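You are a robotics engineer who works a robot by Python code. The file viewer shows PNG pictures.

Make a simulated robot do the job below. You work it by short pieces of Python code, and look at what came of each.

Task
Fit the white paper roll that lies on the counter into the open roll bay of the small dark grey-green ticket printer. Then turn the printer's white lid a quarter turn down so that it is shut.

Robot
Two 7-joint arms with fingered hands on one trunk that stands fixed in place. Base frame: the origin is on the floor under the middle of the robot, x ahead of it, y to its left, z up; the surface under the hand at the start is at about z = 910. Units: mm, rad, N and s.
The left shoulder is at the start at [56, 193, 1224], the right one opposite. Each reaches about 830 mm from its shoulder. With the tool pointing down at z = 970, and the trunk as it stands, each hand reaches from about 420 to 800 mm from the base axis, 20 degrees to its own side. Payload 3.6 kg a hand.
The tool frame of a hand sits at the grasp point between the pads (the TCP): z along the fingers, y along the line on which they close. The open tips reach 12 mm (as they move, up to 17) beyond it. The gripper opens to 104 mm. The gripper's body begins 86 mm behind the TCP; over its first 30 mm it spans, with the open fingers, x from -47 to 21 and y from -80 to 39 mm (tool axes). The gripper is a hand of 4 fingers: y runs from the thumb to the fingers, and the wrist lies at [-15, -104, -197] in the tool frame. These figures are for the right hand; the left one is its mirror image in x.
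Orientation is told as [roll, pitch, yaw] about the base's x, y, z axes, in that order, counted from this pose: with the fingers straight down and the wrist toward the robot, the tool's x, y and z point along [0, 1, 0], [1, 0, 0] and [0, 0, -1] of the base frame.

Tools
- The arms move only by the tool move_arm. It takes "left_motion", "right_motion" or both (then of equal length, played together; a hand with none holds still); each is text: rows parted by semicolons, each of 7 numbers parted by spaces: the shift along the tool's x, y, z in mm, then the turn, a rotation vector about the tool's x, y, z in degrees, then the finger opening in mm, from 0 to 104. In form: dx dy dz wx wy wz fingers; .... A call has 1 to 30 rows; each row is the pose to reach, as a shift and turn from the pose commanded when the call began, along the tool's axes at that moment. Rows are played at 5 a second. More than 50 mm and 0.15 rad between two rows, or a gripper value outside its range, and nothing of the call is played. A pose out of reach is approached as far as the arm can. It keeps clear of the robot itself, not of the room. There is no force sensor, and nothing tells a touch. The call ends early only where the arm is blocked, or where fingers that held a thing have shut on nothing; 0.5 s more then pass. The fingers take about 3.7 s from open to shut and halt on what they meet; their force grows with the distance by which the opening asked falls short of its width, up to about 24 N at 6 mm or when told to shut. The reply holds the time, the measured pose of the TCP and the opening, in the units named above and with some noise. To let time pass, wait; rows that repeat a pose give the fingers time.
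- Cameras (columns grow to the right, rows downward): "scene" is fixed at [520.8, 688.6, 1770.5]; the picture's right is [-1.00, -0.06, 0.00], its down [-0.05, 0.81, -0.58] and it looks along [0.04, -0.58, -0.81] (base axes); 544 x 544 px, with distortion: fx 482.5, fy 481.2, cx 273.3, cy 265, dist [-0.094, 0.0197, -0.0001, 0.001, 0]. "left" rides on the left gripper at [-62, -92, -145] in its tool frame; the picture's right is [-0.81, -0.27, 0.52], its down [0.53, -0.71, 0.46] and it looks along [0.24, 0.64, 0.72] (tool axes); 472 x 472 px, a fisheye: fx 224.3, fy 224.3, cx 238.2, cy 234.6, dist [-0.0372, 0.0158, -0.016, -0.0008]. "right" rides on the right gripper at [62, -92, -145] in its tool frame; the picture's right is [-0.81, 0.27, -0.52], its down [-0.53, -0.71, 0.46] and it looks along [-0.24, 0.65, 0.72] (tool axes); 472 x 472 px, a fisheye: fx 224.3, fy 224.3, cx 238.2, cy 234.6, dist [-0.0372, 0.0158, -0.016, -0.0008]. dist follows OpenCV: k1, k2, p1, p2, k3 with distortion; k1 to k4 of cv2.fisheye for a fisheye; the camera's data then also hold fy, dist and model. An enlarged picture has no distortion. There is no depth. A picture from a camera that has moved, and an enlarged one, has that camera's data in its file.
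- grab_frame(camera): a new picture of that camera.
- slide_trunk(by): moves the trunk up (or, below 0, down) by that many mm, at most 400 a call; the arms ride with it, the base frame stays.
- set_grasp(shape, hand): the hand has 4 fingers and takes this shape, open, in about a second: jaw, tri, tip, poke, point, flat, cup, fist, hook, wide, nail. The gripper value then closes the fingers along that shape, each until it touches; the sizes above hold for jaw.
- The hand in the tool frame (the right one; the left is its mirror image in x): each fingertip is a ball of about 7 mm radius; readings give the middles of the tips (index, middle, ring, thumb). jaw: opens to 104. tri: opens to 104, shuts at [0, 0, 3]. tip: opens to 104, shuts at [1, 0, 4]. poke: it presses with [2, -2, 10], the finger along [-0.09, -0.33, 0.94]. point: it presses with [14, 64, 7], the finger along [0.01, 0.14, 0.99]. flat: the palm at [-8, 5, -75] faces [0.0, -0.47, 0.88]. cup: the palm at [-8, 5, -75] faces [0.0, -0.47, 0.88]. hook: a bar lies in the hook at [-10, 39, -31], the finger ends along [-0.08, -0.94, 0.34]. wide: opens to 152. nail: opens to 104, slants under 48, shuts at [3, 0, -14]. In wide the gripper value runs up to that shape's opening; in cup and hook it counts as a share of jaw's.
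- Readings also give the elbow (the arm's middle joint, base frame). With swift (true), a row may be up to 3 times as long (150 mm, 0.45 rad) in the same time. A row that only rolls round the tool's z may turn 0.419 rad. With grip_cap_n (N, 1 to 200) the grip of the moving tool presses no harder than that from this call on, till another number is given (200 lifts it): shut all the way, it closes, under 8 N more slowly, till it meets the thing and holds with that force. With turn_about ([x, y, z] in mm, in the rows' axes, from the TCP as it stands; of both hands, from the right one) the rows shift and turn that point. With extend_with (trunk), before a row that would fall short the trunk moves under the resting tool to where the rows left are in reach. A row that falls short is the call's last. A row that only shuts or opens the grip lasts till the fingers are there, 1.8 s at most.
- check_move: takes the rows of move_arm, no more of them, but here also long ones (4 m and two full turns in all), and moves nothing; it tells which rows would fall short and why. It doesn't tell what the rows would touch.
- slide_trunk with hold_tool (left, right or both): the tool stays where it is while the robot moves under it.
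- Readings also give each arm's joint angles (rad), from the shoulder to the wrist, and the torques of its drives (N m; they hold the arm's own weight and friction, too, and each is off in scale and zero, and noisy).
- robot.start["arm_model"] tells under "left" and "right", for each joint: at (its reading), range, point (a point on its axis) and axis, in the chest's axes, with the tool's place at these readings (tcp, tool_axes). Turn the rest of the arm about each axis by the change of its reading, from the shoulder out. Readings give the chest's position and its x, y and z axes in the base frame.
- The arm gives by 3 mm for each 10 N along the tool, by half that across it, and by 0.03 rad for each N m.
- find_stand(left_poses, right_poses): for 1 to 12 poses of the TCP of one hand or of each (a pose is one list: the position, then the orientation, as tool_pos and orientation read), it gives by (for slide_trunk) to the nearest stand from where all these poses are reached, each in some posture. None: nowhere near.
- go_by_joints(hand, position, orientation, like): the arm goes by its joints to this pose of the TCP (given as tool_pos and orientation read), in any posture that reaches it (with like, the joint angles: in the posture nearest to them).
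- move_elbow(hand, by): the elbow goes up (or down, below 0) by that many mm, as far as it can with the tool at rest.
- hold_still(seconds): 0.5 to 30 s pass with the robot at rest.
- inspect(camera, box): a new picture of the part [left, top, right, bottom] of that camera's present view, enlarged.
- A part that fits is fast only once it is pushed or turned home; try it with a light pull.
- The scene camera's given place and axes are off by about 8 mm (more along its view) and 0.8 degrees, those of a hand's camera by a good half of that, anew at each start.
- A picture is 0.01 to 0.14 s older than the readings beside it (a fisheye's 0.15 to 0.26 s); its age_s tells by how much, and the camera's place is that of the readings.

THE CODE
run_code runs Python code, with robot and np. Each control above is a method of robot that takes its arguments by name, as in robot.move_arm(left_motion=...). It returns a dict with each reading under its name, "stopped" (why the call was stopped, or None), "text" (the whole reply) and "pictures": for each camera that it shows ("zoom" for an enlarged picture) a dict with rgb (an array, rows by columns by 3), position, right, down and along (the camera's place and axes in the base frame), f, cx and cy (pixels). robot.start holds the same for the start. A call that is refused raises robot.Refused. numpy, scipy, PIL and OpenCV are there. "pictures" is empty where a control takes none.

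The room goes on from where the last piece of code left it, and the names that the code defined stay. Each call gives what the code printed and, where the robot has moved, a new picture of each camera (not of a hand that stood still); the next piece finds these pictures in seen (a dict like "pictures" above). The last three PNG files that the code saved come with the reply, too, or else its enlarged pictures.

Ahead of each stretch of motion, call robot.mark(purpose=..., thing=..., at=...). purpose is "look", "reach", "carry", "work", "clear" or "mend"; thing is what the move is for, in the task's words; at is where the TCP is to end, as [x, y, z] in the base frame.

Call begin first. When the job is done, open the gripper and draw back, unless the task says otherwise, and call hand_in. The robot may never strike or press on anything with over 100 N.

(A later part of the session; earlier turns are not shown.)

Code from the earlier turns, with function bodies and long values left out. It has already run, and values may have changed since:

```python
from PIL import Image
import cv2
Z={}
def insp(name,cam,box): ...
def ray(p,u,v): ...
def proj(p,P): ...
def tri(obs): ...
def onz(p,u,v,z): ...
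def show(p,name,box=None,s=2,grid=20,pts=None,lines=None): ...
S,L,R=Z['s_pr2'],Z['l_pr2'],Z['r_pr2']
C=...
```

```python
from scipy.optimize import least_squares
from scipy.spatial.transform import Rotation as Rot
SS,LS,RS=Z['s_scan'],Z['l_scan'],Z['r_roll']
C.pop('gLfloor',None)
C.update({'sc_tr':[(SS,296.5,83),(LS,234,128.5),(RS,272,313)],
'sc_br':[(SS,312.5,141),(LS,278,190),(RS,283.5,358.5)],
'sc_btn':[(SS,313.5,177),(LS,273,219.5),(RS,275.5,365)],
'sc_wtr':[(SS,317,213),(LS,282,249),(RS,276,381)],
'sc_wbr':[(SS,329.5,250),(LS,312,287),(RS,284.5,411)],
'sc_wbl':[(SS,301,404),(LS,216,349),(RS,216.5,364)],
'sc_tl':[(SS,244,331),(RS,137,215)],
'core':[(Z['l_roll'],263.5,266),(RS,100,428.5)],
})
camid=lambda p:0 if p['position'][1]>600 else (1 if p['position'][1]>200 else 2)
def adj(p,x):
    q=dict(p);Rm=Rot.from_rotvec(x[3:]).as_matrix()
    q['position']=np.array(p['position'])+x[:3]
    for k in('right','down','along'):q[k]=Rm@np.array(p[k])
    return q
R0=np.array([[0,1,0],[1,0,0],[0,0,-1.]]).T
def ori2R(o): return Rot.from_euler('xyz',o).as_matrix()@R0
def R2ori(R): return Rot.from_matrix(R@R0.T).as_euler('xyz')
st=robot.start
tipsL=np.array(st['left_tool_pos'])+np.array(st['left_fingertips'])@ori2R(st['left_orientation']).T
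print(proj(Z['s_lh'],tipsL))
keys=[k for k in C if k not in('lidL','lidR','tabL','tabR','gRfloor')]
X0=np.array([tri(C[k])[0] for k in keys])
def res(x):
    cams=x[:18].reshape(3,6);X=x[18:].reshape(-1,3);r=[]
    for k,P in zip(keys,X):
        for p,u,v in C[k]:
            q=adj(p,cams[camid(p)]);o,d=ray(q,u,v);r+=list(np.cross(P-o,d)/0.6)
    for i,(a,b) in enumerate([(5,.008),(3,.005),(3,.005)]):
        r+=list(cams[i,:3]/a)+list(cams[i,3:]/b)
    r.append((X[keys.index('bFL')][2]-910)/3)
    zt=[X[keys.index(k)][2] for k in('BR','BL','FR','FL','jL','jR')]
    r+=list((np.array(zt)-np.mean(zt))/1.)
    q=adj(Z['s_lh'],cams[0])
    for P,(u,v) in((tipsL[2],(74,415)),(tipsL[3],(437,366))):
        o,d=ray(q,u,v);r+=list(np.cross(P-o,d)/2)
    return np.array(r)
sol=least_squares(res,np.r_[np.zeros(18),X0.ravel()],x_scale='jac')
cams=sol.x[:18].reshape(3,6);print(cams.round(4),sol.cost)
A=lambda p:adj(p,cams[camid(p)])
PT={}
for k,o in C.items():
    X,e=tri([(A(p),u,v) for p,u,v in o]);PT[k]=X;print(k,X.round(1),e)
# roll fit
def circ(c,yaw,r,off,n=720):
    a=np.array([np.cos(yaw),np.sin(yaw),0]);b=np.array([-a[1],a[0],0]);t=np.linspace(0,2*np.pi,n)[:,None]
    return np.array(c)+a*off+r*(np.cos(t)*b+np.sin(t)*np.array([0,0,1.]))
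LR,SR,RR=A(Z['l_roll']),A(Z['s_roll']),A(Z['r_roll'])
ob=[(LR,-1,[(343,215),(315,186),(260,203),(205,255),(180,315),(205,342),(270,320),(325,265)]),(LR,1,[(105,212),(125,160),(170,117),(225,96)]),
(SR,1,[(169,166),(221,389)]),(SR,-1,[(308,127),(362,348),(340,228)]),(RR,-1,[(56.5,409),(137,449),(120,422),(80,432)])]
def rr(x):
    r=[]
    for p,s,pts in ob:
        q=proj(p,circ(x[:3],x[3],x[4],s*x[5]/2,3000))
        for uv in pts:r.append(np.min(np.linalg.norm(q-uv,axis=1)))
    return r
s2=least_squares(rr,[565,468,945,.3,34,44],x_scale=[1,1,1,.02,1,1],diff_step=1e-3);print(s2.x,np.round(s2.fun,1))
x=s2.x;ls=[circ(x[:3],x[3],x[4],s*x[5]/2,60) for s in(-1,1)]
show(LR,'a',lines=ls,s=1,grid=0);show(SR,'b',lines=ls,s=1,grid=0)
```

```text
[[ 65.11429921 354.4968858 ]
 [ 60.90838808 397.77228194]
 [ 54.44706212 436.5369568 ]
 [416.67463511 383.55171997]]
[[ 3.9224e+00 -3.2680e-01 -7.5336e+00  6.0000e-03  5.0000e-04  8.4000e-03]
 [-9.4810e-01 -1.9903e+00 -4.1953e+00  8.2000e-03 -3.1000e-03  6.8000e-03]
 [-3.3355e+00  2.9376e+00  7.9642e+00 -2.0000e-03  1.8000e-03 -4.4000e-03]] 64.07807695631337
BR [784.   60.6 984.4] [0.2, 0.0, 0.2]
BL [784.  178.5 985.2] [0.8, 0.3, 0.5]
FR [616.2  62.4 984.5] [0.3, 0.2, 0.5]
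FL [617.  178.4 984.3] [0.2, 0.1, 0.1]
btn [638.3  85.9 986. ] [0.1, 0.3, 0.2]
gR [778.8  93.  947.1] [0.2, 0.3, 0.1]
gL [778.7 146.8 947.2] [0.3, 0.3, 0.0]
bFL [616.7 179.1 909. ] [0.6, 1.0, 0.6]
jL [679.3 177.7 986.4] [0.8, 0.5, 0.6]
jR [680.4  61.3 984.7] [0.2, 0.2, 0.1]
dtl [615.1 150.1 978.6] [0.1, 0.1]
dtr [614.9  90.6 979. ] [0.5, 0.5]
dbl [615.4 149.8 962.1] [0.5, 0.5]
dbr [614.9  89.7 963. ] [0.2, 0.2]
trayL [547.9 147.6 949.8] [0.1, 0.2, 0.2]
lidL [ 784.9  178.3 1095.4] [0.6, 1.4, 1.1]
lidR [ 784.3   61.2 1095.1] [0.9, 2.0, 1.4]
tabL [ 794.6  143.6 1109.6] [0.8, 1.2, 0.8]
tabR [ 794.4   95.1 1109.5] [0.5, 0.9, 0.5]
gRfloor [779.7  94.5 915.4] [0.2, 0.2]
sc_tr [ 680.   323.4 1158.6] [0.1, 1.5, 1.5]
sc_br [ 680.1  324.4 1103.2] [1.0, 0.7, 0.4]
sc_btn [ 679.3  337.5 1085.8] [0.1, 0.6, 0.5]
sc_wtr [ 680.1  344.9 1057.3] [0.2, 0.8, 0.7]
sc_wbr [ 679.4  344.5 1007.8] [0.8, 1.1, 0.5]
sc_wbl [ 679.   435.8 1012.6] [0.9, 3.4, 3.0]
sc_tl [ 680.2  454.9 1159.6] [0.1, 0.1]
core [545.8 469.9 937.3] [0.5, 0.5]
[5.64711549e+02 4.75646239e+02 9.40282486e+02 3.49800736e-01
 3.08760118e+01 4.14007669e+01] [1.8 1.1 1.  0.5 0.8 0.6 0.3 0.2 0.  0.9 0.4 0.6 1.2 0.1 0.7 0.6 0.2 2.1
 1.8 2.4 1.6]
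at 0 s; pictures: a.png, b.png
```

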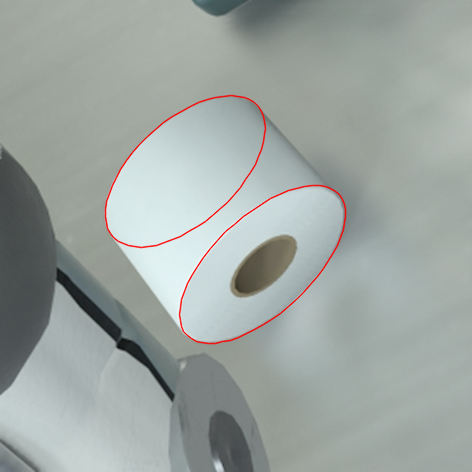

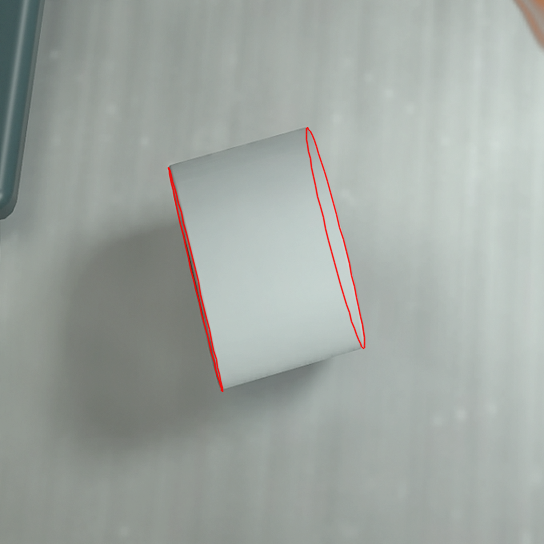

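```python
def Rtool(yaw,lean=0,fwd=0):
    # yaw about base z; lean about tool y (wrist toward -tool x); fwd: fingers point toward +tool y side
    return Rot.from_euler('z',yaw,degrees=True).as_matrix()@R0@Rot.from_euler('y',lean,degrees=True).as_matrix()@Rot.from_euler('x',-fwd,degrees=True).as_matrix()
cur={'p':np.array(st['left_tool_pos']),'R':ori2R(st['left_orientation'])}
def rows(poses,c=None):
    c=c or cur;out=[]
    for p,R,g in poses:
        d=c['R'].T@(np.array(p)-c['p']);w=np.degrees(Rot.from_matrix(c['R'].T@R).as_rotvec())
        out.append(' '.join('%.2f'%v for v in [*d,*w,g]))
    return '; '.join(out)
W=np.array([15,-104,-197.])
for name,p,R in [('bay l0',[720,120,966],Rtool(-90,0)),('bay l20',[720,120,966],Rtool(-90,20)),('bay l30',[720,120,966],Rtool(-90,30)),('bay l40',[720,120,966],Rtool(-90,40)),
  ('lid -90 l30',[805,120,1085],Rtool(-90,30)),('lid -90 l45',[805,120,1085],Rtool(-90,45)),('lid 0 f0',[806,120,1104],Rtool(0)),('lid 0 f20',[806,120,1104],Rtool(0,0,20)),('lid 0 open',[750,110,1100],Rtool(0))]:
    fs=robot.find_stand(left_poses=[list(map(float,p))+list(map(float,R2ori(R)))])
    print(name,(np.array(p)+R@W).round(),fs['text'])
    r=robot.check_move(left_motion=rows([([565,475,960],Rtool(20,20),60),([565,400,1080],Rtool(0,20),60),([600,150,1150],R,60),(p,R,60)]))
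    print('   ',r['text'])
```

```text
bay l0 [ 735.  224. 1163.] by: None
    left hand would fall short: row 3, 4 (row 3: joint 2 at its end (1 is at the shoulder); short by 16.0 mm and 0.105 rad; no clear posture reaches the last pose from here; with extend_with the robot looks for a place from which the rows are in reach)
left fingertips at the last pose, as now bent (base frame): [[715.0, 61.0, 963.0], [732.0, 60.0, 962.0], [749.0, 59.0, 966.0], [721.0, 178.0, 964.0]]
bay l20 [ 667.  224. 1156.] by: None
    left hand would fall short: row 4 (row 4: joint 2 at its end (1 is at the shoulder); short by 118.0 mm and 0.0 rad; the last pose is in reach with the trunk moved by -50.0 mm; with extend_with the robot looks for a place from which the rows are in reach)
left fingertips at the last pose, as now bent (base frame): [[716.0, 61.0, 961.0], [733.0, 60.0, 966.0], [747.0, 59.0, 976.0], [722.0, 178.0, 964.0]]
bay l30 [ 634.  224. 1144.] by: -100.0
    left hand would fall short: row 4 (row 4: joint 1, 2 at its end (1 is at the shoulder); short by 61.0 mm and 0.0 rad; another posture of the arm reaches the last pose; with extend_with the robot looks for a place from which the rows are in reach)
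left fingertips at the last pose, as now bent (base frame): [[717.0, 61.0, 961.0], [733.0, 60.0, 968.0], [745.0, 59.0, 980.0], [722.0, 178.0, 964.0]]
bay l40 [ 605.  224. 1127.] by: -200.0
    left hand would fall short: row 4 (row 4: joint 1, 2 at its end (1 is at the shoulder); short by 26.0 mm and 0.0 rad; another posture of the arm reaches the last pose; with extend_with the robot looks for a place from which the rows are in reach)
left fingertips at the last pose, as now bent (base frame): [[718.0, 61.0, 960.0], [732.0, 60.0, 970.0], [743.0, 59.0, 984.0], [722.0, 178.0, 964.0]]
lid -90 l30 [ 719.  224. 1263.] by: None
    left hand would fall short: row 4 (row 4: joint 2 at its end (1 is at the shoulder); short by 127.0 mm and 0.0 rad; no clear posture reaches the last pose from here; with extend_with the robot looks for a place from which the rows are in reach)
left fingertips at the last pose, as now bent (base frame): [[802.0, 61.0, 1080.0], [817.0, 60.0, 1087.0], [830.0, 59.0, 1099.0], [807.0, 178.0, 1083.0]]
lid -90 l45 [ 676.  224. 1235.] by: None
    left hand would fall short: row 4 (row 4: joint 2 at its end (1 is at the shoulder); short by 78.0 mm and 0.0 rad; no clear posture reaches the last pose from here; it does with the tool turned by [0.262, -0.367, 0.262] rad about the base axes; with extend_with the robot looks for a place from which the rows are in reach)
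left fingertips at the last pose, as now bent (base frame): [[804.0, 61.0, 1079.0], [817.0, 60.0, 1090.0], [826.0, 59.0, 1105.0], [807.0, 178.0, 1084.0]]
lid 0 f0 [ 702.  135. 1301.] by: None
    left hand would fall short: row 4 (row 4: joint 2 at its end (1 is at the shoulder); short by 166.0 mm and 0.0 rad; no clear posture reaches the last pose from here; with extend_with the robot looks for a place from which the rows are in reach)
left fingertips at the last pose, as now bent (base frame): [[865.0, 113.0, 1101.0], [866.0, 130.0, 1100.0], [867.0, 147.0, 1104.0], [748.0, 119.0, 1102.0]]
lid 0 f20 [ 641.  135. 1254.] by: None
    left hand would fall short: row 4 (row 4: joint 2 at its end (1 is at the shoulder); short by 98.0 mm and 0.0 rad; another posture of the arm reaches the last pose; with extend_with the robot looks for a place from which the rows are in reach)
left fingertips at the last pose, as now bent (base frame): [[862.0, 113.0, 1121.0], [864.0, 130.0, 1121.0], [863.0, 147.0, 1125.0], [752.0, 119.0, 1082.0]]
lid 0 open [ 646.  125. 1297.] by: None
    left hand would fall short: row 4 (row 4: joint 2 at its end (1 is at the shoulder); short by 117.0 mm and 0.0 rad; another posture of the arm reaches the last pose; with extend_with the robot looks for a place from which the rows are in reach)
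left fingertips at the last pose, as now bent (base frame): [[809.0, 103.0, 1097.0], [810.0, 120.0, 1096.0], [811.0, 137.0, 1100.0], [692.0, 109.0, 1098.0]]
at 0 s; pictures: scene
```

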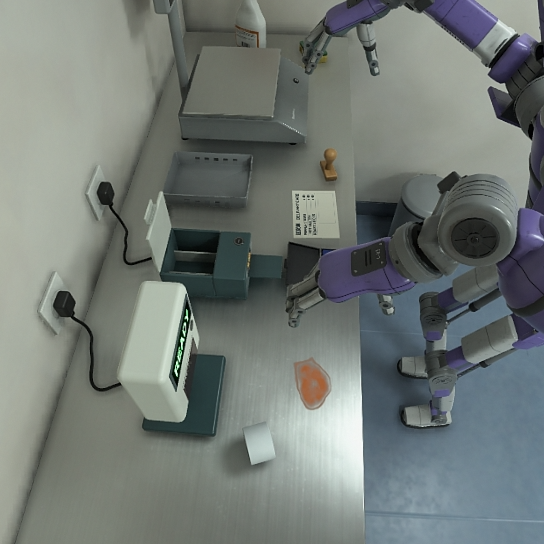

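```python
AM=st['arm_model']
chest={'p':np.array(st['chest position']),'R':np.array(st['chest axes']).T}
def fk(q,side='left',ch=None):
    ch=ch or chest;m=AM[side];Rm=np.eye(3);t=np.zeros(3);pts=[]
    for i in range(7):
        a=np.array(m['axis'][i]);a=a/np.linalg.norm(a);p=np.array(m['point'][i]);pts.append(Rm@p+t)
        Ri=Rot.from_rotvec(a*(q[i]-m['at'][i])).as_matrix()
        t=Rm@(p-Ri@p)+t;Rm=Rm@Ri
    P=Rm@np.array(m['tcp'])+t;Rt=Rm@np.array(m['tool_axes']).T
    return ch['R']@P+ch['p'],ch['R']@Rt,np.array(pts)@ch['R'].T+ch['p']
def ik(p,R,q0,side='left',ch=None,w=1.0,elb=None):
    rg=np.array(AM[side]['range'])
    def f(q):
        P,Rt,pts=fk(q,side,ch)
        r=np.r_[P-p,300*Rot.from_matrix(Rt@R.T).as_rotvec(),w*(q-q0)]
        return r if elb is None else np.r_[r,0.1*(pts[3][2]-elb)]
    s=least_squares(f,np.clip(q0,rg[:,0]+.06,rg[:,1]-.06),bounds=(rg[:,0]+.05,rg[:,1]-.05))
    return s.x,np.linalg.norm(s.fun[:6])
q0=np.array(st['left_joint angles']);print(fk(q0)[0],fk(q0)[2].round())
np.set_printoptions(suppress=True,linewidth=170,precision=2)
rng=np.random.default_rng(0);rg=np.array(AM['left']['range'])
def sols(p,R,n=14,side='left',ch=None):
    out=[]
    for i in range(n):
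        q,e=ik(np.array(p,float),R,rng.uniform(rg[:,0],rg[:,1])*.8,side,ch,w=.3);out.append((e,q))
    out.sort(key=lambda a:a[0])
    good=[o for o in out if o[0]<1] or out[:1]
    for e,q in sorted(good,key=lambda a:a[1][0]):print('   ',round(e,1),q,fk(q,side,ch)[2][3].round())
for name,p,R in [('pick',[565,475,960],Rtool(20,30)),('bay',[720,120,966],Rtool(-90,30)),('lid',[806,120,1104],Rtool(0,0,30))]:
    print(name);sols(p,R)
```

```text
[ 458.91274936  370.95421276 1230.53874231] [[  56.  125. 1224.]
 [  56.  193. 1224.]
 [  60.  280. 1256.]
 [  94.  480. 1343.]
 [ 183.  467. 1378.]
 [ 354.  386. 1428.]
 [ 387.  386. 1384.]]
pick
    0.0 [ 1.21  0.93 -0.69  1.51  0.35 -1.49  0.48] [ 218.  431. 1100.]
    0.0 [ 1.4   1.02 -1.02  1.51 -2.65  1.42 -2.52] [ 220.  445. 1137.]
    0.0 [ 1.4  -0.26  1.02  1.51 -0.92 -1.06 -0.84] [ 324.  136. 1071.]
    0.0 [ 1.52  1.05 -1.2   1.51  0.55 -1.39  0.68] [ 222.  450. 1156.]
    0.0 [ 1.73  1.07 -1.5   1.51 -2.49  1.32 -2.36] [ 226.  453. 1184.]
    0.0 [ 1.88  1.07 -1.72  1.51 -2.43  1.27 -2.3 ] [ 230.  452. 1205.]
    0.0 [ 1.95 -0.34  1.81  1.51 -1.24 -0.55 -1.2 ] [ 359.  114. 1210.]
    0.0 [ 2.21 -0.23  2.2   1.51  1.79  0.26  1.74] [ 361.  145. 1279.]
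    0.0 [ 2.34 -0.11  2.42  1.51 -1.26 -0.08 -1.68] [ 356.  177. 1315.]
    0.0 [ 2.38  0.9  -2.52  1.51  0.95 -1.02  1.1 ] [ 256.  426. 1286.]
bay
    0.0 [ 1.5   0.07 -0.04  0.69 -2.39  1.35  1.36] [ 347.  214. 1109.]
    0.0 [ 1.5   0.04  0.05  0.69  0.66 -1.37 -1.81] [ 348.  207. 1109.]
    0.0 [ 1.5   0.1  -0.12  0.69  0.82 -1.33 -1.76] [ 347.  220. 1110.]
    0.0 [ 1.5   0.01  0.14  0.69 -2.56  1.39  1.31] [ 348.  200. 1110.]
    0.0 [ 1.53  0.19 -0.4   0.69 -2.06  1.25  1.44] [ 347.  240. 1116.]
    0.0 [ 1.79  0.38 -1.45  0.69 -1.09  0.9   1.45] [ 352.  283. 1175.]
    0.0 [ 1.8  -0.27  1.47  0.69  2.53  1.38  0.86] [ 360.  136. 1174.]
    0.0 [ 1.97  0.36 -2.01  0.69 -0.49  0.77  1.28] [ 358.  277. 1212.]
    0.0 [ 2.03  0.32 -2.23  0.69 -0.22  0.74  1.18] [ 360.  269. 1225.]
    0.0 [ 2.1  -0.14  2.52  0.69  1.61  1.08  0.68] [ 368.  165. 1241.]
lid
    0.0 [ 1.53 -0.16  0.1   0.92 -0.2  -0.87  0.02] [ 347.  146. 1118.]
    0.0 [ 1.53 -0.02 -0.2   0.92 -0.03 -0.89  0.22] [ 351.  181. 1118.]
    0.0 [ 1.58 -0.34  0.51  0.92 -0.42 -0.81 -0.23] [ 343.  103. 1135.]
    0.0 [ 1.68  0.24 -0.86  0.92  0.33 -0.84  0.64] [ 358.  244. 1155.]
    0.0 [ 1.69  0.24 -0.86  0.92  0.33 -0.84  0.64] [ 358.  245. 1155.]
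    0.0 [ 1.78  0.3  -1.12  0.92  0.46 -0.8   0.79] [ 359.  259. 1179.]
    0.0 [ 1.95  0.34 -1.53  0.92  0.64 -0.7   1.02] [ 360.  269. 1219.]
    0.0 [ 2.13  0.31 -1.95  0.92 -2.33  0.58 -1.9 ] [ 360.  262. 1261.]
    0.0 [ 2.27  0.22 -2.34  0.92 -2.19  0.44 -1.67] [ 357.  241. 1296.]
at 0 s; pictures: none, as the robot has not moved
```

```python
Rp=Rtool(20,28);pre=np.array([563,472,1030.])
qp,e=ik(pre,Rp,np.array([1.5,1.05,-1.15,1.55,0.5,-1.39,0.65]));print(qp,e,fk(qp)[2][3])
for s in np.linspace(0,1,11):
    P,Rt,pts=fk(q0+(qp-q0)*s);print(P.round(),(P+Rt@[11,74,0]).round(),pts[3].round(),np.degrees(R2ori(Rt)).round())
robot.mark(purpose='reach',thing='white paper roll',at=[565,475,961])
r=robot.set_grasp(shape='tri',hand='left');print(r['text'])
```

```text
[ 1.6   1.08 -1.09  1.56  0.63 -1.51  0.58] 0.0010432102698346454 [ 220.39  454.81 1173.99]
[ 459.  371. 1231.] [ 533.  382. 1231.] [  94.  480. 1343.] [-0. -0.  0.]
[ 455.  424. 1210.] [ 527.  445. 1210.] [  81.  491. 1318.] [ 0. -0.  7.]
[ 450.  467. 1182.] [ 520.  494. 1181.] [  75.  498. 1291.] [ 1.  0. 13.]
[ 448.  497. 1149.] [ 515.  530. 1147.] [  75.  503. 1263.] [ 1.  2. 18.]
[ 450.  516. 1114.] [ 515.  552. 1111.] [  82.  505. 1237.] [ 3.  3. 21.]
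[ 457.  523. 1081.] [ 521.  562. 1076.] [  96.  503. 1213.] [ 4.  4. 23.]
[ 470.  522. 1053.] [ 533.  562. 1047.] [ 115.  499. 1193.] [ 7.  5. 24.]
[ 488.  515. 1031.] [ 551.  554. 1026.] [ 138.  492. 1179.] [11.  6. 24.]
[ 510.  502. 1020.] [ 574.  541. 1016.] [ 164.  482. 1170.] [16.  5. 23.]
[ 536.  488. 1019.] [ 601.  525. 1019.] [ 192.  469. 1169.] [21.  3. 22.]
[ 563.  472. 1030.] [ 629.  506. 1035.] [ 220.  455. 1174.] [28. -0. 20.]
t: 0.9
left_tool_pos: [458.6, 372.5, 1231.1]
left_orientation: [0.001, 0.001, 0.001]
left_opening: 102.1
left_shape: tri
left_fingertips: [[-7.7, 57.8, 3.2], [9.3, 59.5, 3.6], [25.8, -7.5, -50.7], [-0.7, -59.6, 1.8]]
left_joint angles: [0.297, 1.927, 0.501, 1.843, 1.756, -1.239, 0.454]
left_joint torques: [8.23, 13.32, 5.01, -5.05, -0.33, 0.35, -0.03]
left_elbow: [94.1, 479.6, 1340.2]
right_tool_pos: [458.4, -97.6, 1274.0]
right_orientation: [0.0, -0.002, 0.001]
right_opening: 103.7
right_shape: jaw
right_fingertips: [[6.2, 58.7, 3.7], [-11.2, 59.1, 4.4], [-28.0, 59.1, -0.4], [0.2, -58.7, 1.9]]
right_joint angles: [2.307, 0.635, -1.121, 1.908, -1.726, 1.895, -1.951]
right_joint torques: [14.88, -0.47, 4.89, -2.59, -0.57, -0.45, -0.15]
right_elbow: [303.9, -358.0, 1325.9]
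trunk travel left (down, up): [-453.0, 83.0]
chest position: [37.8, 0.0, 1231.7]
chest axes: [[0.9214, 0.0, -0.3886], [0.0, 1.0, 0.0], [0.3886, 0.0, 0.9214]]
at 1 s; pictures: scene
```

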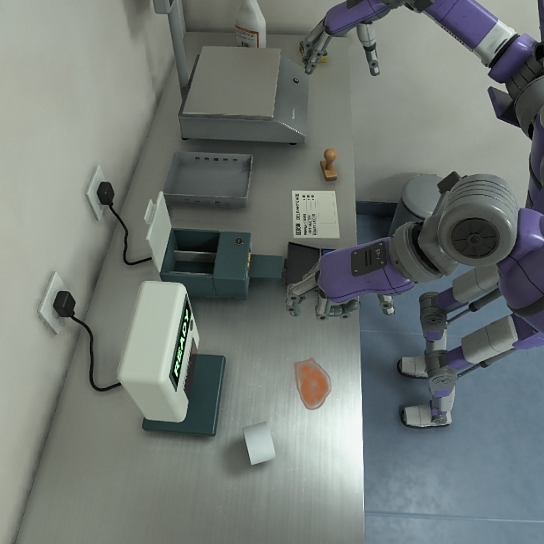

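```python
pre=np.array([563,470,1035.])
def brief(r):
    print('stopped:',r['stopped'])
    for k in('t','left_tool_pos','left_orientation','left_opening','left_fingertips','left_joint angles','left_joint torques','left_elbow','chest position'):print(k,r[k])
    chest['p']=np.array(r['chest position']);chest['R']=np.array(r['chest axes']).T
    global last;last=r
r=robot.go_by_joints(hand='left',position=pre.tolist(),orientation=R2ori(Rp).tolist(),like=qp.tolist());brief(r)
cur={'p':pre.copy(),'R':Rp}
```

```text
stopped: None
t 3.9
left_tool_pos [562.8, 470.3, 1034.6]
left_orientation [0.487, -0.001, 0.347]
left_opening 102.1
left_fingertips [[-7.7, 57.8, 3.2], [9.3, 59.5, 3.6], [25.3, -8.2, -55.0], [0.0, -60.1, 2.0]]
left_joint angles [1.614, 1.077, -1.096, 1.567, 0.639, -1.52, 0.578]
left_joint torques [14.61, 4.06, 4.93, 0.59, -0.78, -0.07, 0.11]
left_elbow [220.2, 452.3, 1177.1]
chest position [37.7, 0.2, 1231.6]
at 4 s; pictures: scene, left
```

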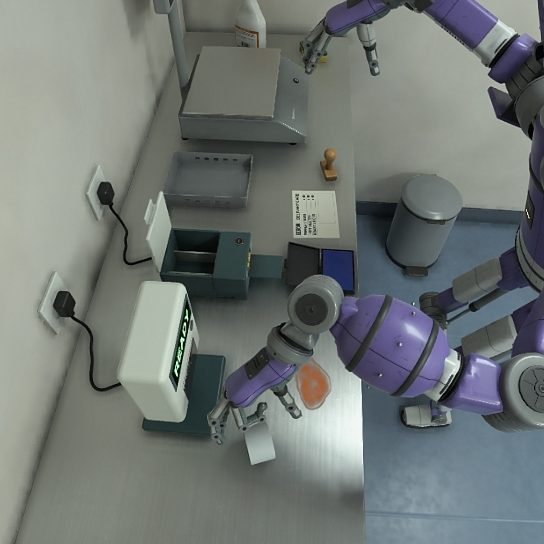

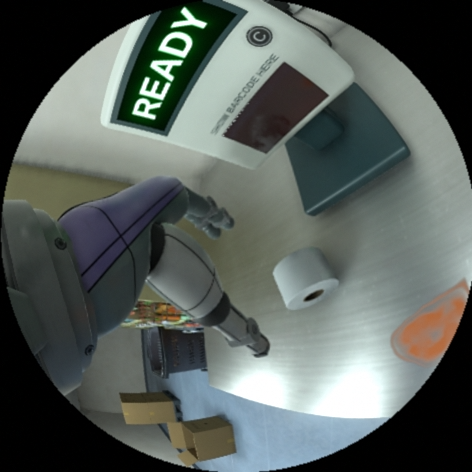

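```python
def camR(p):return np.array([p['right'],p['down'],p['along']]).T
Rc0=camR(st['pictures']['left'])
cl=np.r_[Rc0.T@cams[1,:3],Rc0.T@cams[1,3:]]
def AL(p,c=None):
    c=cl if c is None else c;Rc=camR(p);return adj(p,np.r_[Rc@c[:3],Rc@c[3:]])
def tips(r): return np.array(r['left_tool_pos'])+np.array(r['left_fingertips'])@ori2R(r['left_orientation']).T
r1=last;seen1=dict(seen)
p=insp('l_roll2','left',[180,190,360,370]);q=insp('s_roll2','scene',[195,360,315,480]);insp('l_scan2','left',[200,10,420,230])
show(AL(p),'a',lines=ls,pts=proj(AL(p),tips(last)))
show(A(q),'b',lines=ls,pts=proj(A(q),tips(last)))
show(AL(Z['l_scan2']),'c',pts=proj(AL(Z['l_scan2']),[PT[k] for k in PT if k.startswith('sc_')]))
```

```text
l_roll2 2.02 times; it has an f, cx and cy of its own 452.0 140.3 103.1
s_roll2 4.36 times; it has an f, cx and cy of its own 2104.8 354.3 -417.5
l_scan2 0.86 times; it has an f, cx and cy of its own 192.9 58.2 413.4
at 4 s; pictures: a.png, b.png, c.png
```

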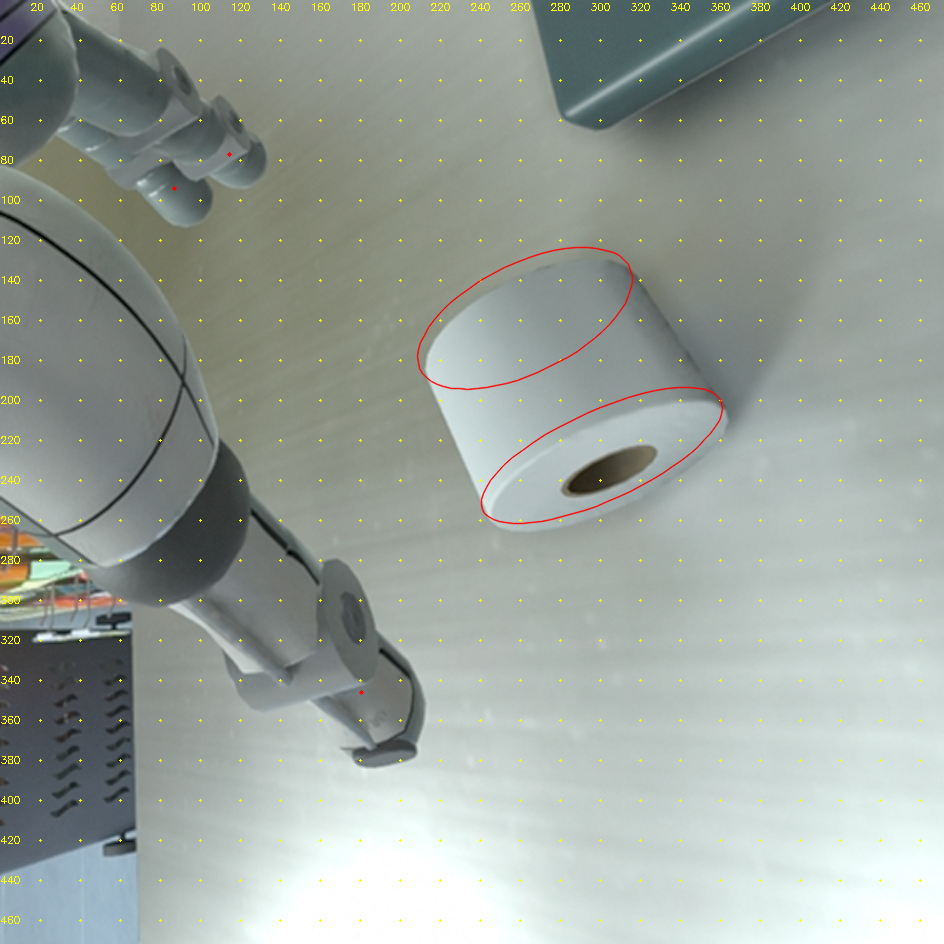

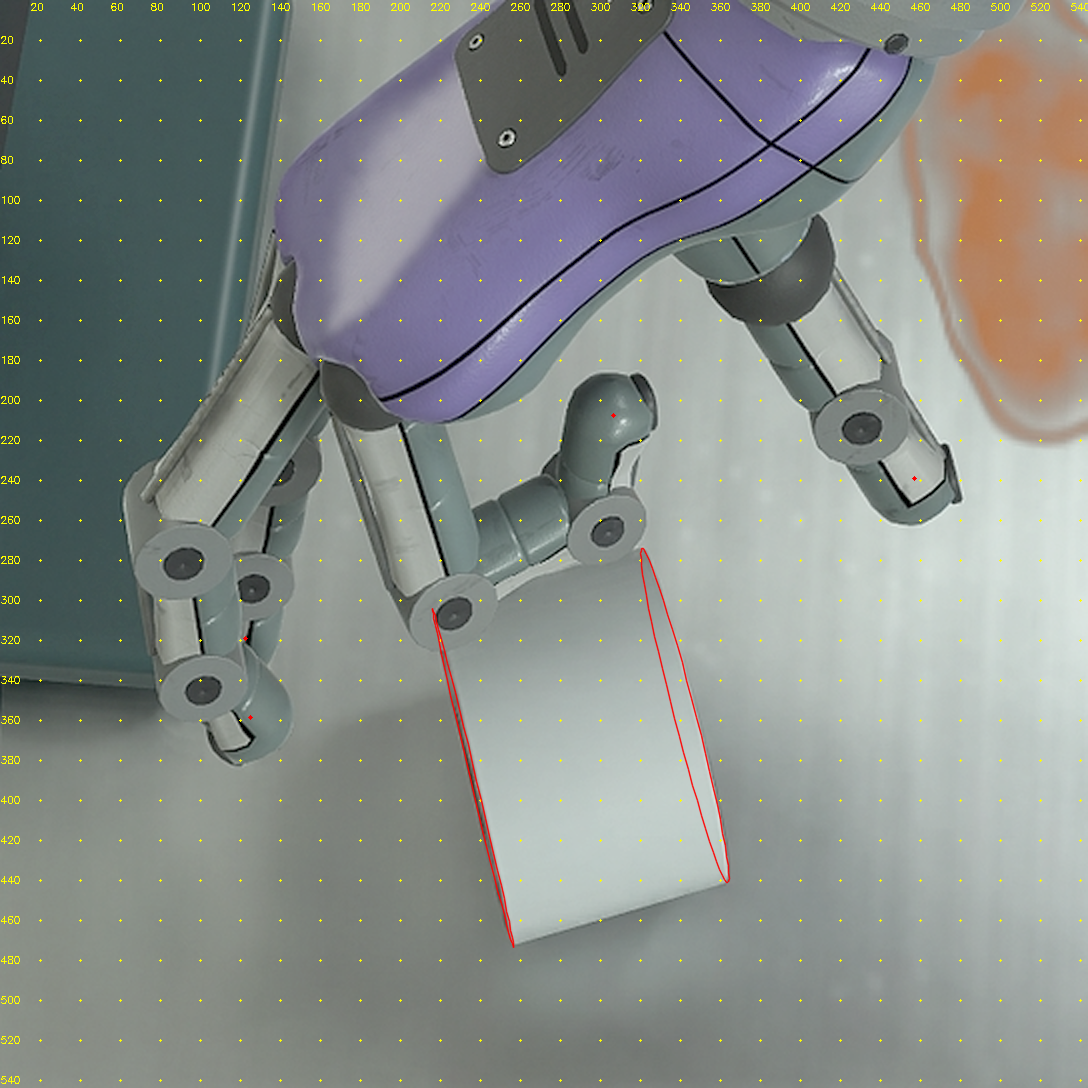

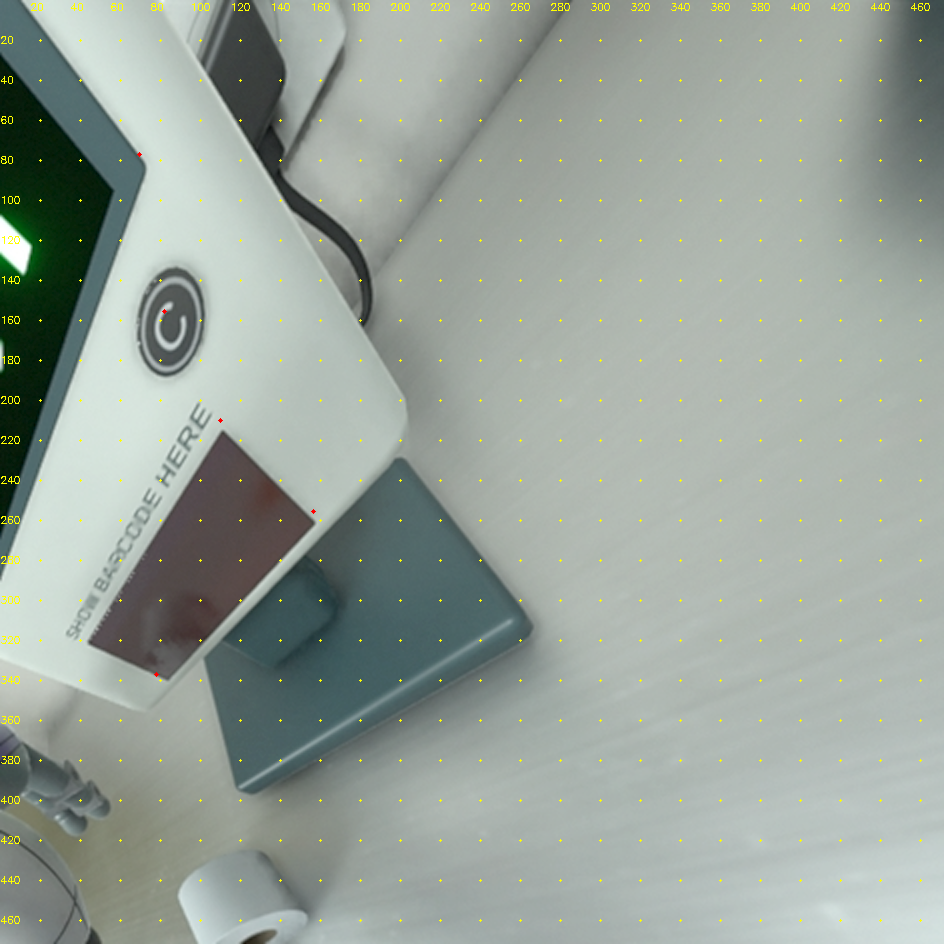

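```python
for r_,p_ in((st,st['pictures']['left']),(r1,seen1['left']),(r1,Z['l_roll2'])):
    Rt=ori2R(r_['left_orientation']);print(Rt.T@(p_['position']-np.array(r_['left_tool_pos'])),(Rt.T@camR(p_)).T.round(4).tolist())
for k,p in Z.items():p['cam']={'s':0,'l':1,'r':2}[k[0]]
L2=Z['l_scan2']
C['sc_br'].append((L2,73.5,83));C['sc_btn'].append((L2,85.5,161));C['sc_wtr'].append((L2,111,215));C['sc_wbr'].append((L2,157.5,261.5))
C['sc_wbl']=[(LS,216,349),(SS,301,404),(L2,83.5,340)]
C['sc_wtl']=[(SS,287,370),(L2,44,321.5),(RS,205,334)]
C['core'].append((Z['l_roll2'],304,235))
tp=tips(r1)
FIX=[(Z['s_lh'],74,415,tipsL[2]),(Z['s_lh'],437,366,tipsL[3]),(Z['l_roll2'],120,80.5,tp[0]),(Z['l_roll2'],93,99.5,tp[1]),(Z['s_roll2'],124,360,tp[1]),(Z['s_roll2'],305,208,tp[2]),(Z['s_roll2'],455,240,tp[3])]
cc=np.zeros((3,6))
def A(p,c=None): return AL(p,(cc if c is None else c)[p['cam']])
def bundle():
    global cc
    keys=[k for k in C if k not in('lidL','lidR','tabL','tabR','gRfloor')]
    X0=np.array([tri(C[k])[0] for k in keys])
    def res(x):
        c=x[:18].reshape(3,6);X=x[18:].reshape(-1,3);r=[]
        for k,P in zip(keys,X):
            for p,u,v in C[k]:
                o,d=ray(A(p,c),u,v);r+=list(np.cross(P-o,d)/(1.5 if p is RS else 0.6))
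        for i,(a,b) in enumerate([(5,.008),(3,.005),(3,.005)]):
            r+=list(c[i,:3]/a)+list(c[i,3:]/b)
        r.append((X[keys.index('bFL')][2]-910)/3)
        zt=[X[keys.index(k)][2] for k in('BR','BL','FR','FL','jL','jR')]
        r+=list((np.array(zt)-np.mean(zt))/1.)
        for p,u,v,P in FIX:
            o,d=ray(A(p,c),u,v);r+=list(np.cross(P-o,d)/1.)
        return np.array(r)
    sol=least_squares(res,np.r_[cc.ravel(),X0.ravel()],x_scale='jac',loss='soft_l1',f_scale=2)
    cc=sol.x[:18].reshape(3,6);print(cc[:,:3],cc[:,3:]*1000,sol.cost)
    for k,o in C.items():
        X,e=tri([(A(p),u,v) for p,u,v in o]);PT[k]=X;print(k,X.round(1),e)
bundle()
LR,SR,RR,LR2=A(Z['l_roll']),A(Z['s_roll']),A(Z['r_roll']),A(Z['l_roll2'])
ob=[(LR,-1,[(343,215),(315,186),(260,203),(205,255),(180,315),(205,342),(270,320),(325,265)]),(LR,1,[(105,212),(125,160),(170,117),(225,96)]),
(SR,1,[(169,166),(221,389)]),(SR,-1,[(308,127),(362,348),(340,228)]),(LR2,1,[(212.5,182),(240,149),(275,132),(300,129)]),(LR2,-1,[(364,208),(345,199),(300,208),(243,255),(265,265),(320,250)])]
s2=least_squares(rr,s2.x,x_scale=[1,1,1,.02,1,1],diff_step=3e-4);print(s2.x,np.round(s2.fun,1))
x=s2.x;ls=[circ(x[:3],x[3],x[4],s*x[5]/2,60) for s in(-1,1)]
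show(LR2,'a',lines=ls,pts=proj(LR2,tp))
```

```text
[ -64.65  -92.08 -144.57] [[-0.8112, -0.2728, 0.5173], [0.5317, -0.7121, 0.4584], [0.2433, 0.6469, 0.7227]]
[ -63.6   -92.3  -144.34] [[-0.8115, -0.2748, 0.5156], [0.5314, -0.7141, 0.4557], [0.243, 0.6439, 0.7256]]
[ -63.6   -92.3  -144.34] [[-0.8115, -0.2748, 0.5156], [0.5314, -0.7141, 0.4557], [0.243, 0.6439, 0.7256]]
[[-6.42  5.85  2.21]
 [-0.39 -1.67 -0.24]
 [ 3.9  -1.04 -9.9 ]] [[-1.66 -1.15 -9.42]
 [-9.73 -2.55 -2.44]
 [-1.12 -0.31  3.13]] 27.57772164940199
BR [783.6  60.  986.8] [0.1, 0.1, 0.1]
BL [783.5 178.2 987.3] [0.9, 0.7, 0.3]
FR [615.5  61.3 987.5] [0.4, 0.3, 0.2]
FL [616.3 177.7 986.9] [0.1, 0.1, 0.1]
btn [637.6  85.  988.8] [0.1, 0.2, 0.1]
gR [778.   92.4 949.6] [0.2, 0.5, 0.3]
gL [778.  146.3 949.6] [0.2, 0.4, 0.4]
bFL [615.5 178.3 911.9] [0.6, 0.7, 0.3]
jL [678.7 177.1 988.8] [0.7, 0.4, 0.6]
jR [679.7  60.4 987.5] [0.2, 0.3, 0.3]
dtl [614.4 149.2 981.4] [0.0, 0.0]
dtr [614.1  89.6 982.1] [0.3, 0.3]
dbl [614.5 148.9 965. ] [0.4, 0.4]
dbr [614.   88.7 966.2] [0.4, 0.4]
trayL [546.9 146.5 952.7] [0.1, 0.2, 0.3]
lidL [ 785.2  178.2 1097.3] [0.5, 1.3, 1.0]
lidR [ 784.8   60.6 1097.2] [0.6, 1.4, 1.0]
tabL [ 795.2  143.4 1111.5] [0.5, 0.9, 0.6]
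tabR [ 795.    94.7 1111.4] [0.2, 0.3, 0.2]
gRfloor [779.1  93.3 917. ] [0.1, 0.1]
sc_tr [ 680.2  324.  1160.7] [0.2, 1.6, 1.6]
sc_br [ 680.   324.7 1105.5] [1.2, 0.6, 0.5, 0.2]
sc_btn [ 679.1  337.8 1087.9] [0.2, 0.4, 0.4, 0.1]
sc_wtr [ 679.7  345.3 1059.7] [0.2, 0.3, 0.8, 0.6]
sc_wbr [ 678.8  344.8 1009.6] [1.1, 0.7, 0.5, 0.8]
sc_wbl [ 679.6  435.1 1008.3] [0.2, 0.3, 0.2]
sc_tl [ 680.1  456.1 1162.1] [0.0, 0.0]
core [543.9 468.8 940.8] [0.3, 0.3, 0.6]
sc_wtl [ 680.1  435.2 1059.3] [0.2, 0.6, 0.7]
[563.5  475.59 941.16   0.35  31.13  41.35] [1.9 1.3 1.6 0.4 0.5 0.5 1.  0.5 0.1 1.5 1.  0.6 0.7 0.6 0.6 0.1 0.7 1.6 1.8 0.7 0.3 1.  0.4 1.9 0.2 0.2 2.6]
at 4 s; pictures: a.png
```

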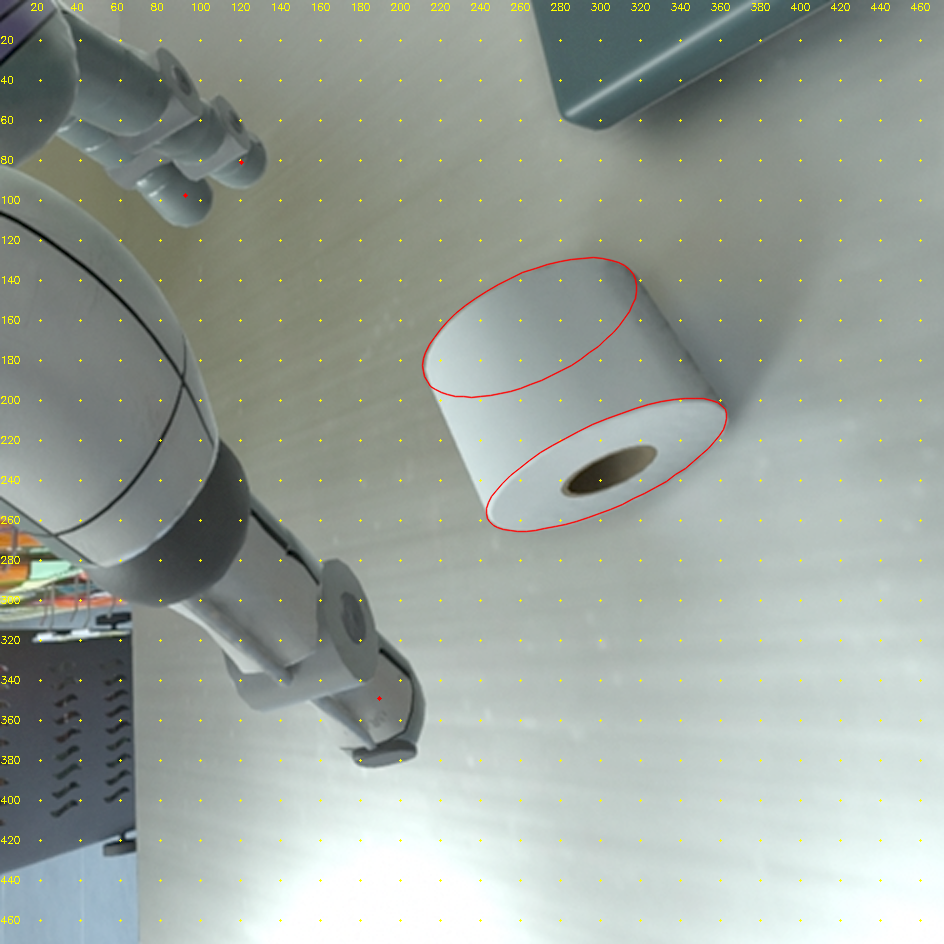

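```python
from scipy.spatial.transform import Slerp
def go(poses,**kw):
    global cur
    r=robot.move_arm(left_motion=rows(poses),**kw);brief(r)
    cur={'p':np.array(poses[-1][0],float),'R':poses[-1][1]}
    if r['stopped'] or 'short' in r['text']:print(r['text'])
    return r
def line(p1,R1,g0,g1,n,ease=True,c=None):
    c=c or cur;sl=Slerp([0,1],Rot.from_matrix([c['R'],R1]));out=[]
    for i in range(1,n+1):
        t=i/n;s=(0.5*t+0.5*t*t*(3-2*t)) if ease else t
        out.append((c['p']+(np.array(p1)-c['p'])*s,sl(s).as_matrix(),g0+(g1-g0)*t))
    return out
rc=s2.x[:3].copy();hdir=np.array([-np.sin(.35),np.cos(.35),0])
pg=rc-5.5*hdir+[0,0,23.5];print(pg)
robot.mark(purpose='reach',thing='white paper roll',at=pg.round().tolist())
r=go(line(pg,Rp,102,62,7))
T=tips(r);print('tips rel roll (axis,h,v)',(T-rc)@np.array([[np.cos(.35),np.sin(.35),0],hdir,[0,0,1]]).T)
```

```text
[565.38 470.42 964.66]
stopped: None
t 5.8
left_tool_pos [565.0, 469.6, 963.8]
left_orientation [0.488, 0.0, 0.348]
left_opening 58.8
left_fingertips [[-8.1, 34.5, 4.2], [8.9, 37.2, 4.3], [25.0, -6.7, -56.2], [0.0, -34.5, 2.9]]
left_joint angles [1.48, 1.051, -1.122, 1.522, 0.564, -1.398, 0.668]
left_joint torques [13.9, 5.3, 5.11, 0.57, -0.75, 0.03, -0.04]
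left_elbow [217.7, 451.8, 1150.7]
chest position [37.8, 0.0, 1231.6]
tips rel roll (axis,h,v) [[ 33.85 -11.4   15.13]
 [ 36.58   3.66  23.01]
 [ -7.35 -10.4   84.  ]
 [-35.14  -4.71  20.07]]
at 6 s; pictures: scene, left
```

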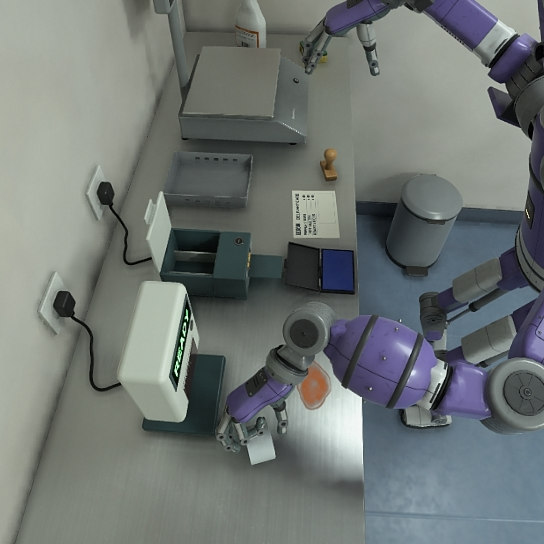

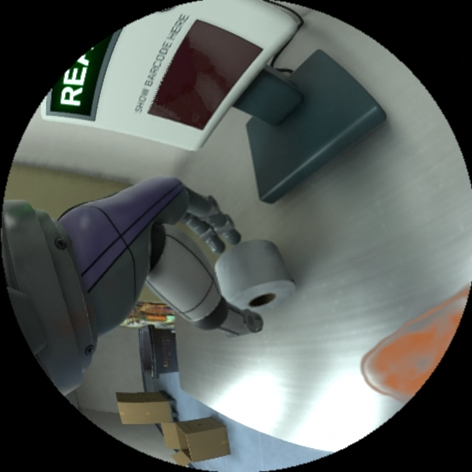

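```python
p=insp('l_roll3','left',[185,205,325,345]);show(A(p),'a',lines=ls,pts=proj(A(p),tips(last)))
r=go([(pg,Rp,30)],grip_cap_n=14)
T=tips(r);print('tips rel roll (axis,h,v)',(T-rc)@np.array([[np.cos(.35),np.sin(.35),0],hdir,[0,0,1]]).T)
p=insp('l_roll4','left',[185,205,325,345]);show(A(p),'b',lines=ls,pts=proj(A(p),tips(last)))
q=insp('s_roll4','scene',[205,380,305,480]);show(A(q),'c',lines=ls,pts=proj(A(q),tips(last)))
```

```text
l_roll3 2.91 times; it has an f, cx and cy of its own 653.2 174.6 92.8
Traceback (most recent call last):
  File "code14", line 2, in <module>
    p=insp('l_roll3','left',[185,205,325,345]);show(A(p),'a',lines=ls,pts=proj(A(p),tips(last)))
                                                    ~^^^
  File "code12", line 13, in A
    def A(p,c=None): return AL(p,(cc if c is None else c)[p['cam']])
                                                          ~^^^^^^^
KeyError: 'cam'
at 6 s; pictures: 043_zoom.png
```

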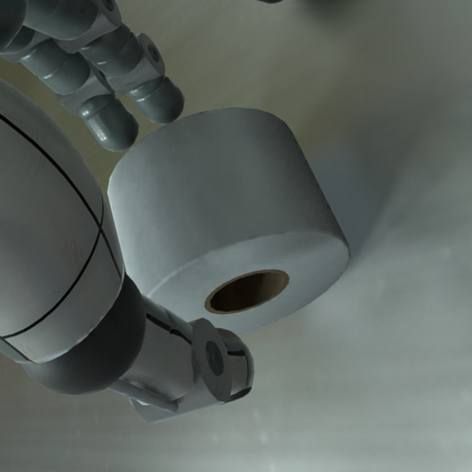

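```python
def insp(name,cam,box):
    r=robot.inspect(camera=cam,box=box);p=r['pictures']['zoom'];p['cam']={'s':0,'l':1,'r':2}[cam[0]];Z[name]=p
    return p
Z['l_roll3']['cam']=1;p=Z['l_roll3'];show(A(p),'a',lines=ls,pts=proj(A(p),tips(last)))
r=go([(pg,Rp,30)],grip_cap_n=14)
T=tips(r);print('tips rel roll (axis,h,v)',(T-rc)@np.array([[np.cos(.35),np.sin(.35),0],hdir,[0,0,1]]).T)
p=insp('l_roll4','left',[185,205,325,345]);show(A(p),'b',lines=ls,pts=proj(A(p),tips(last)))
q=insp('s_roll4','scene',[205,380,305,480]);show(A(q),'c',lines=ls,pts=proj(A(q),tips(last)))
```

```text
stopped: None
t 7.1
left_tool_pos [565.1, 469.7, 963.5]
left_orientation [0.488, 0.002, 0.348]
left_opening 39.0
left_fingertips [[-9.6, 24.4, 2.9], [8.6, 25.4, 3.1], [24.3, -7.1, -61.2], [-1.5, -26.5, 3.5]]
left_joint angles [1.48, 1.051, -1.122, 1.52, 0.565, -1.396, 0.668]
left_joint torques [14.54, 6.53, 5.35, 1.24, -0.82, -0.06, 0.03]
left_elbow [217.7, 451.8, 1150.7]
chest position [37.9, 0.1, 1231.5]
tips rel roll (axis,h,v) [[ 23.86 -13.25  15.22]
 [ 24.91   2.92  23.58]
 [ -7.5  -13.3   87.8 ]
 [-27.02  -5.71  18.59]]
at 7 s; pictures: scene, left, a.png, b.png, c.png
```

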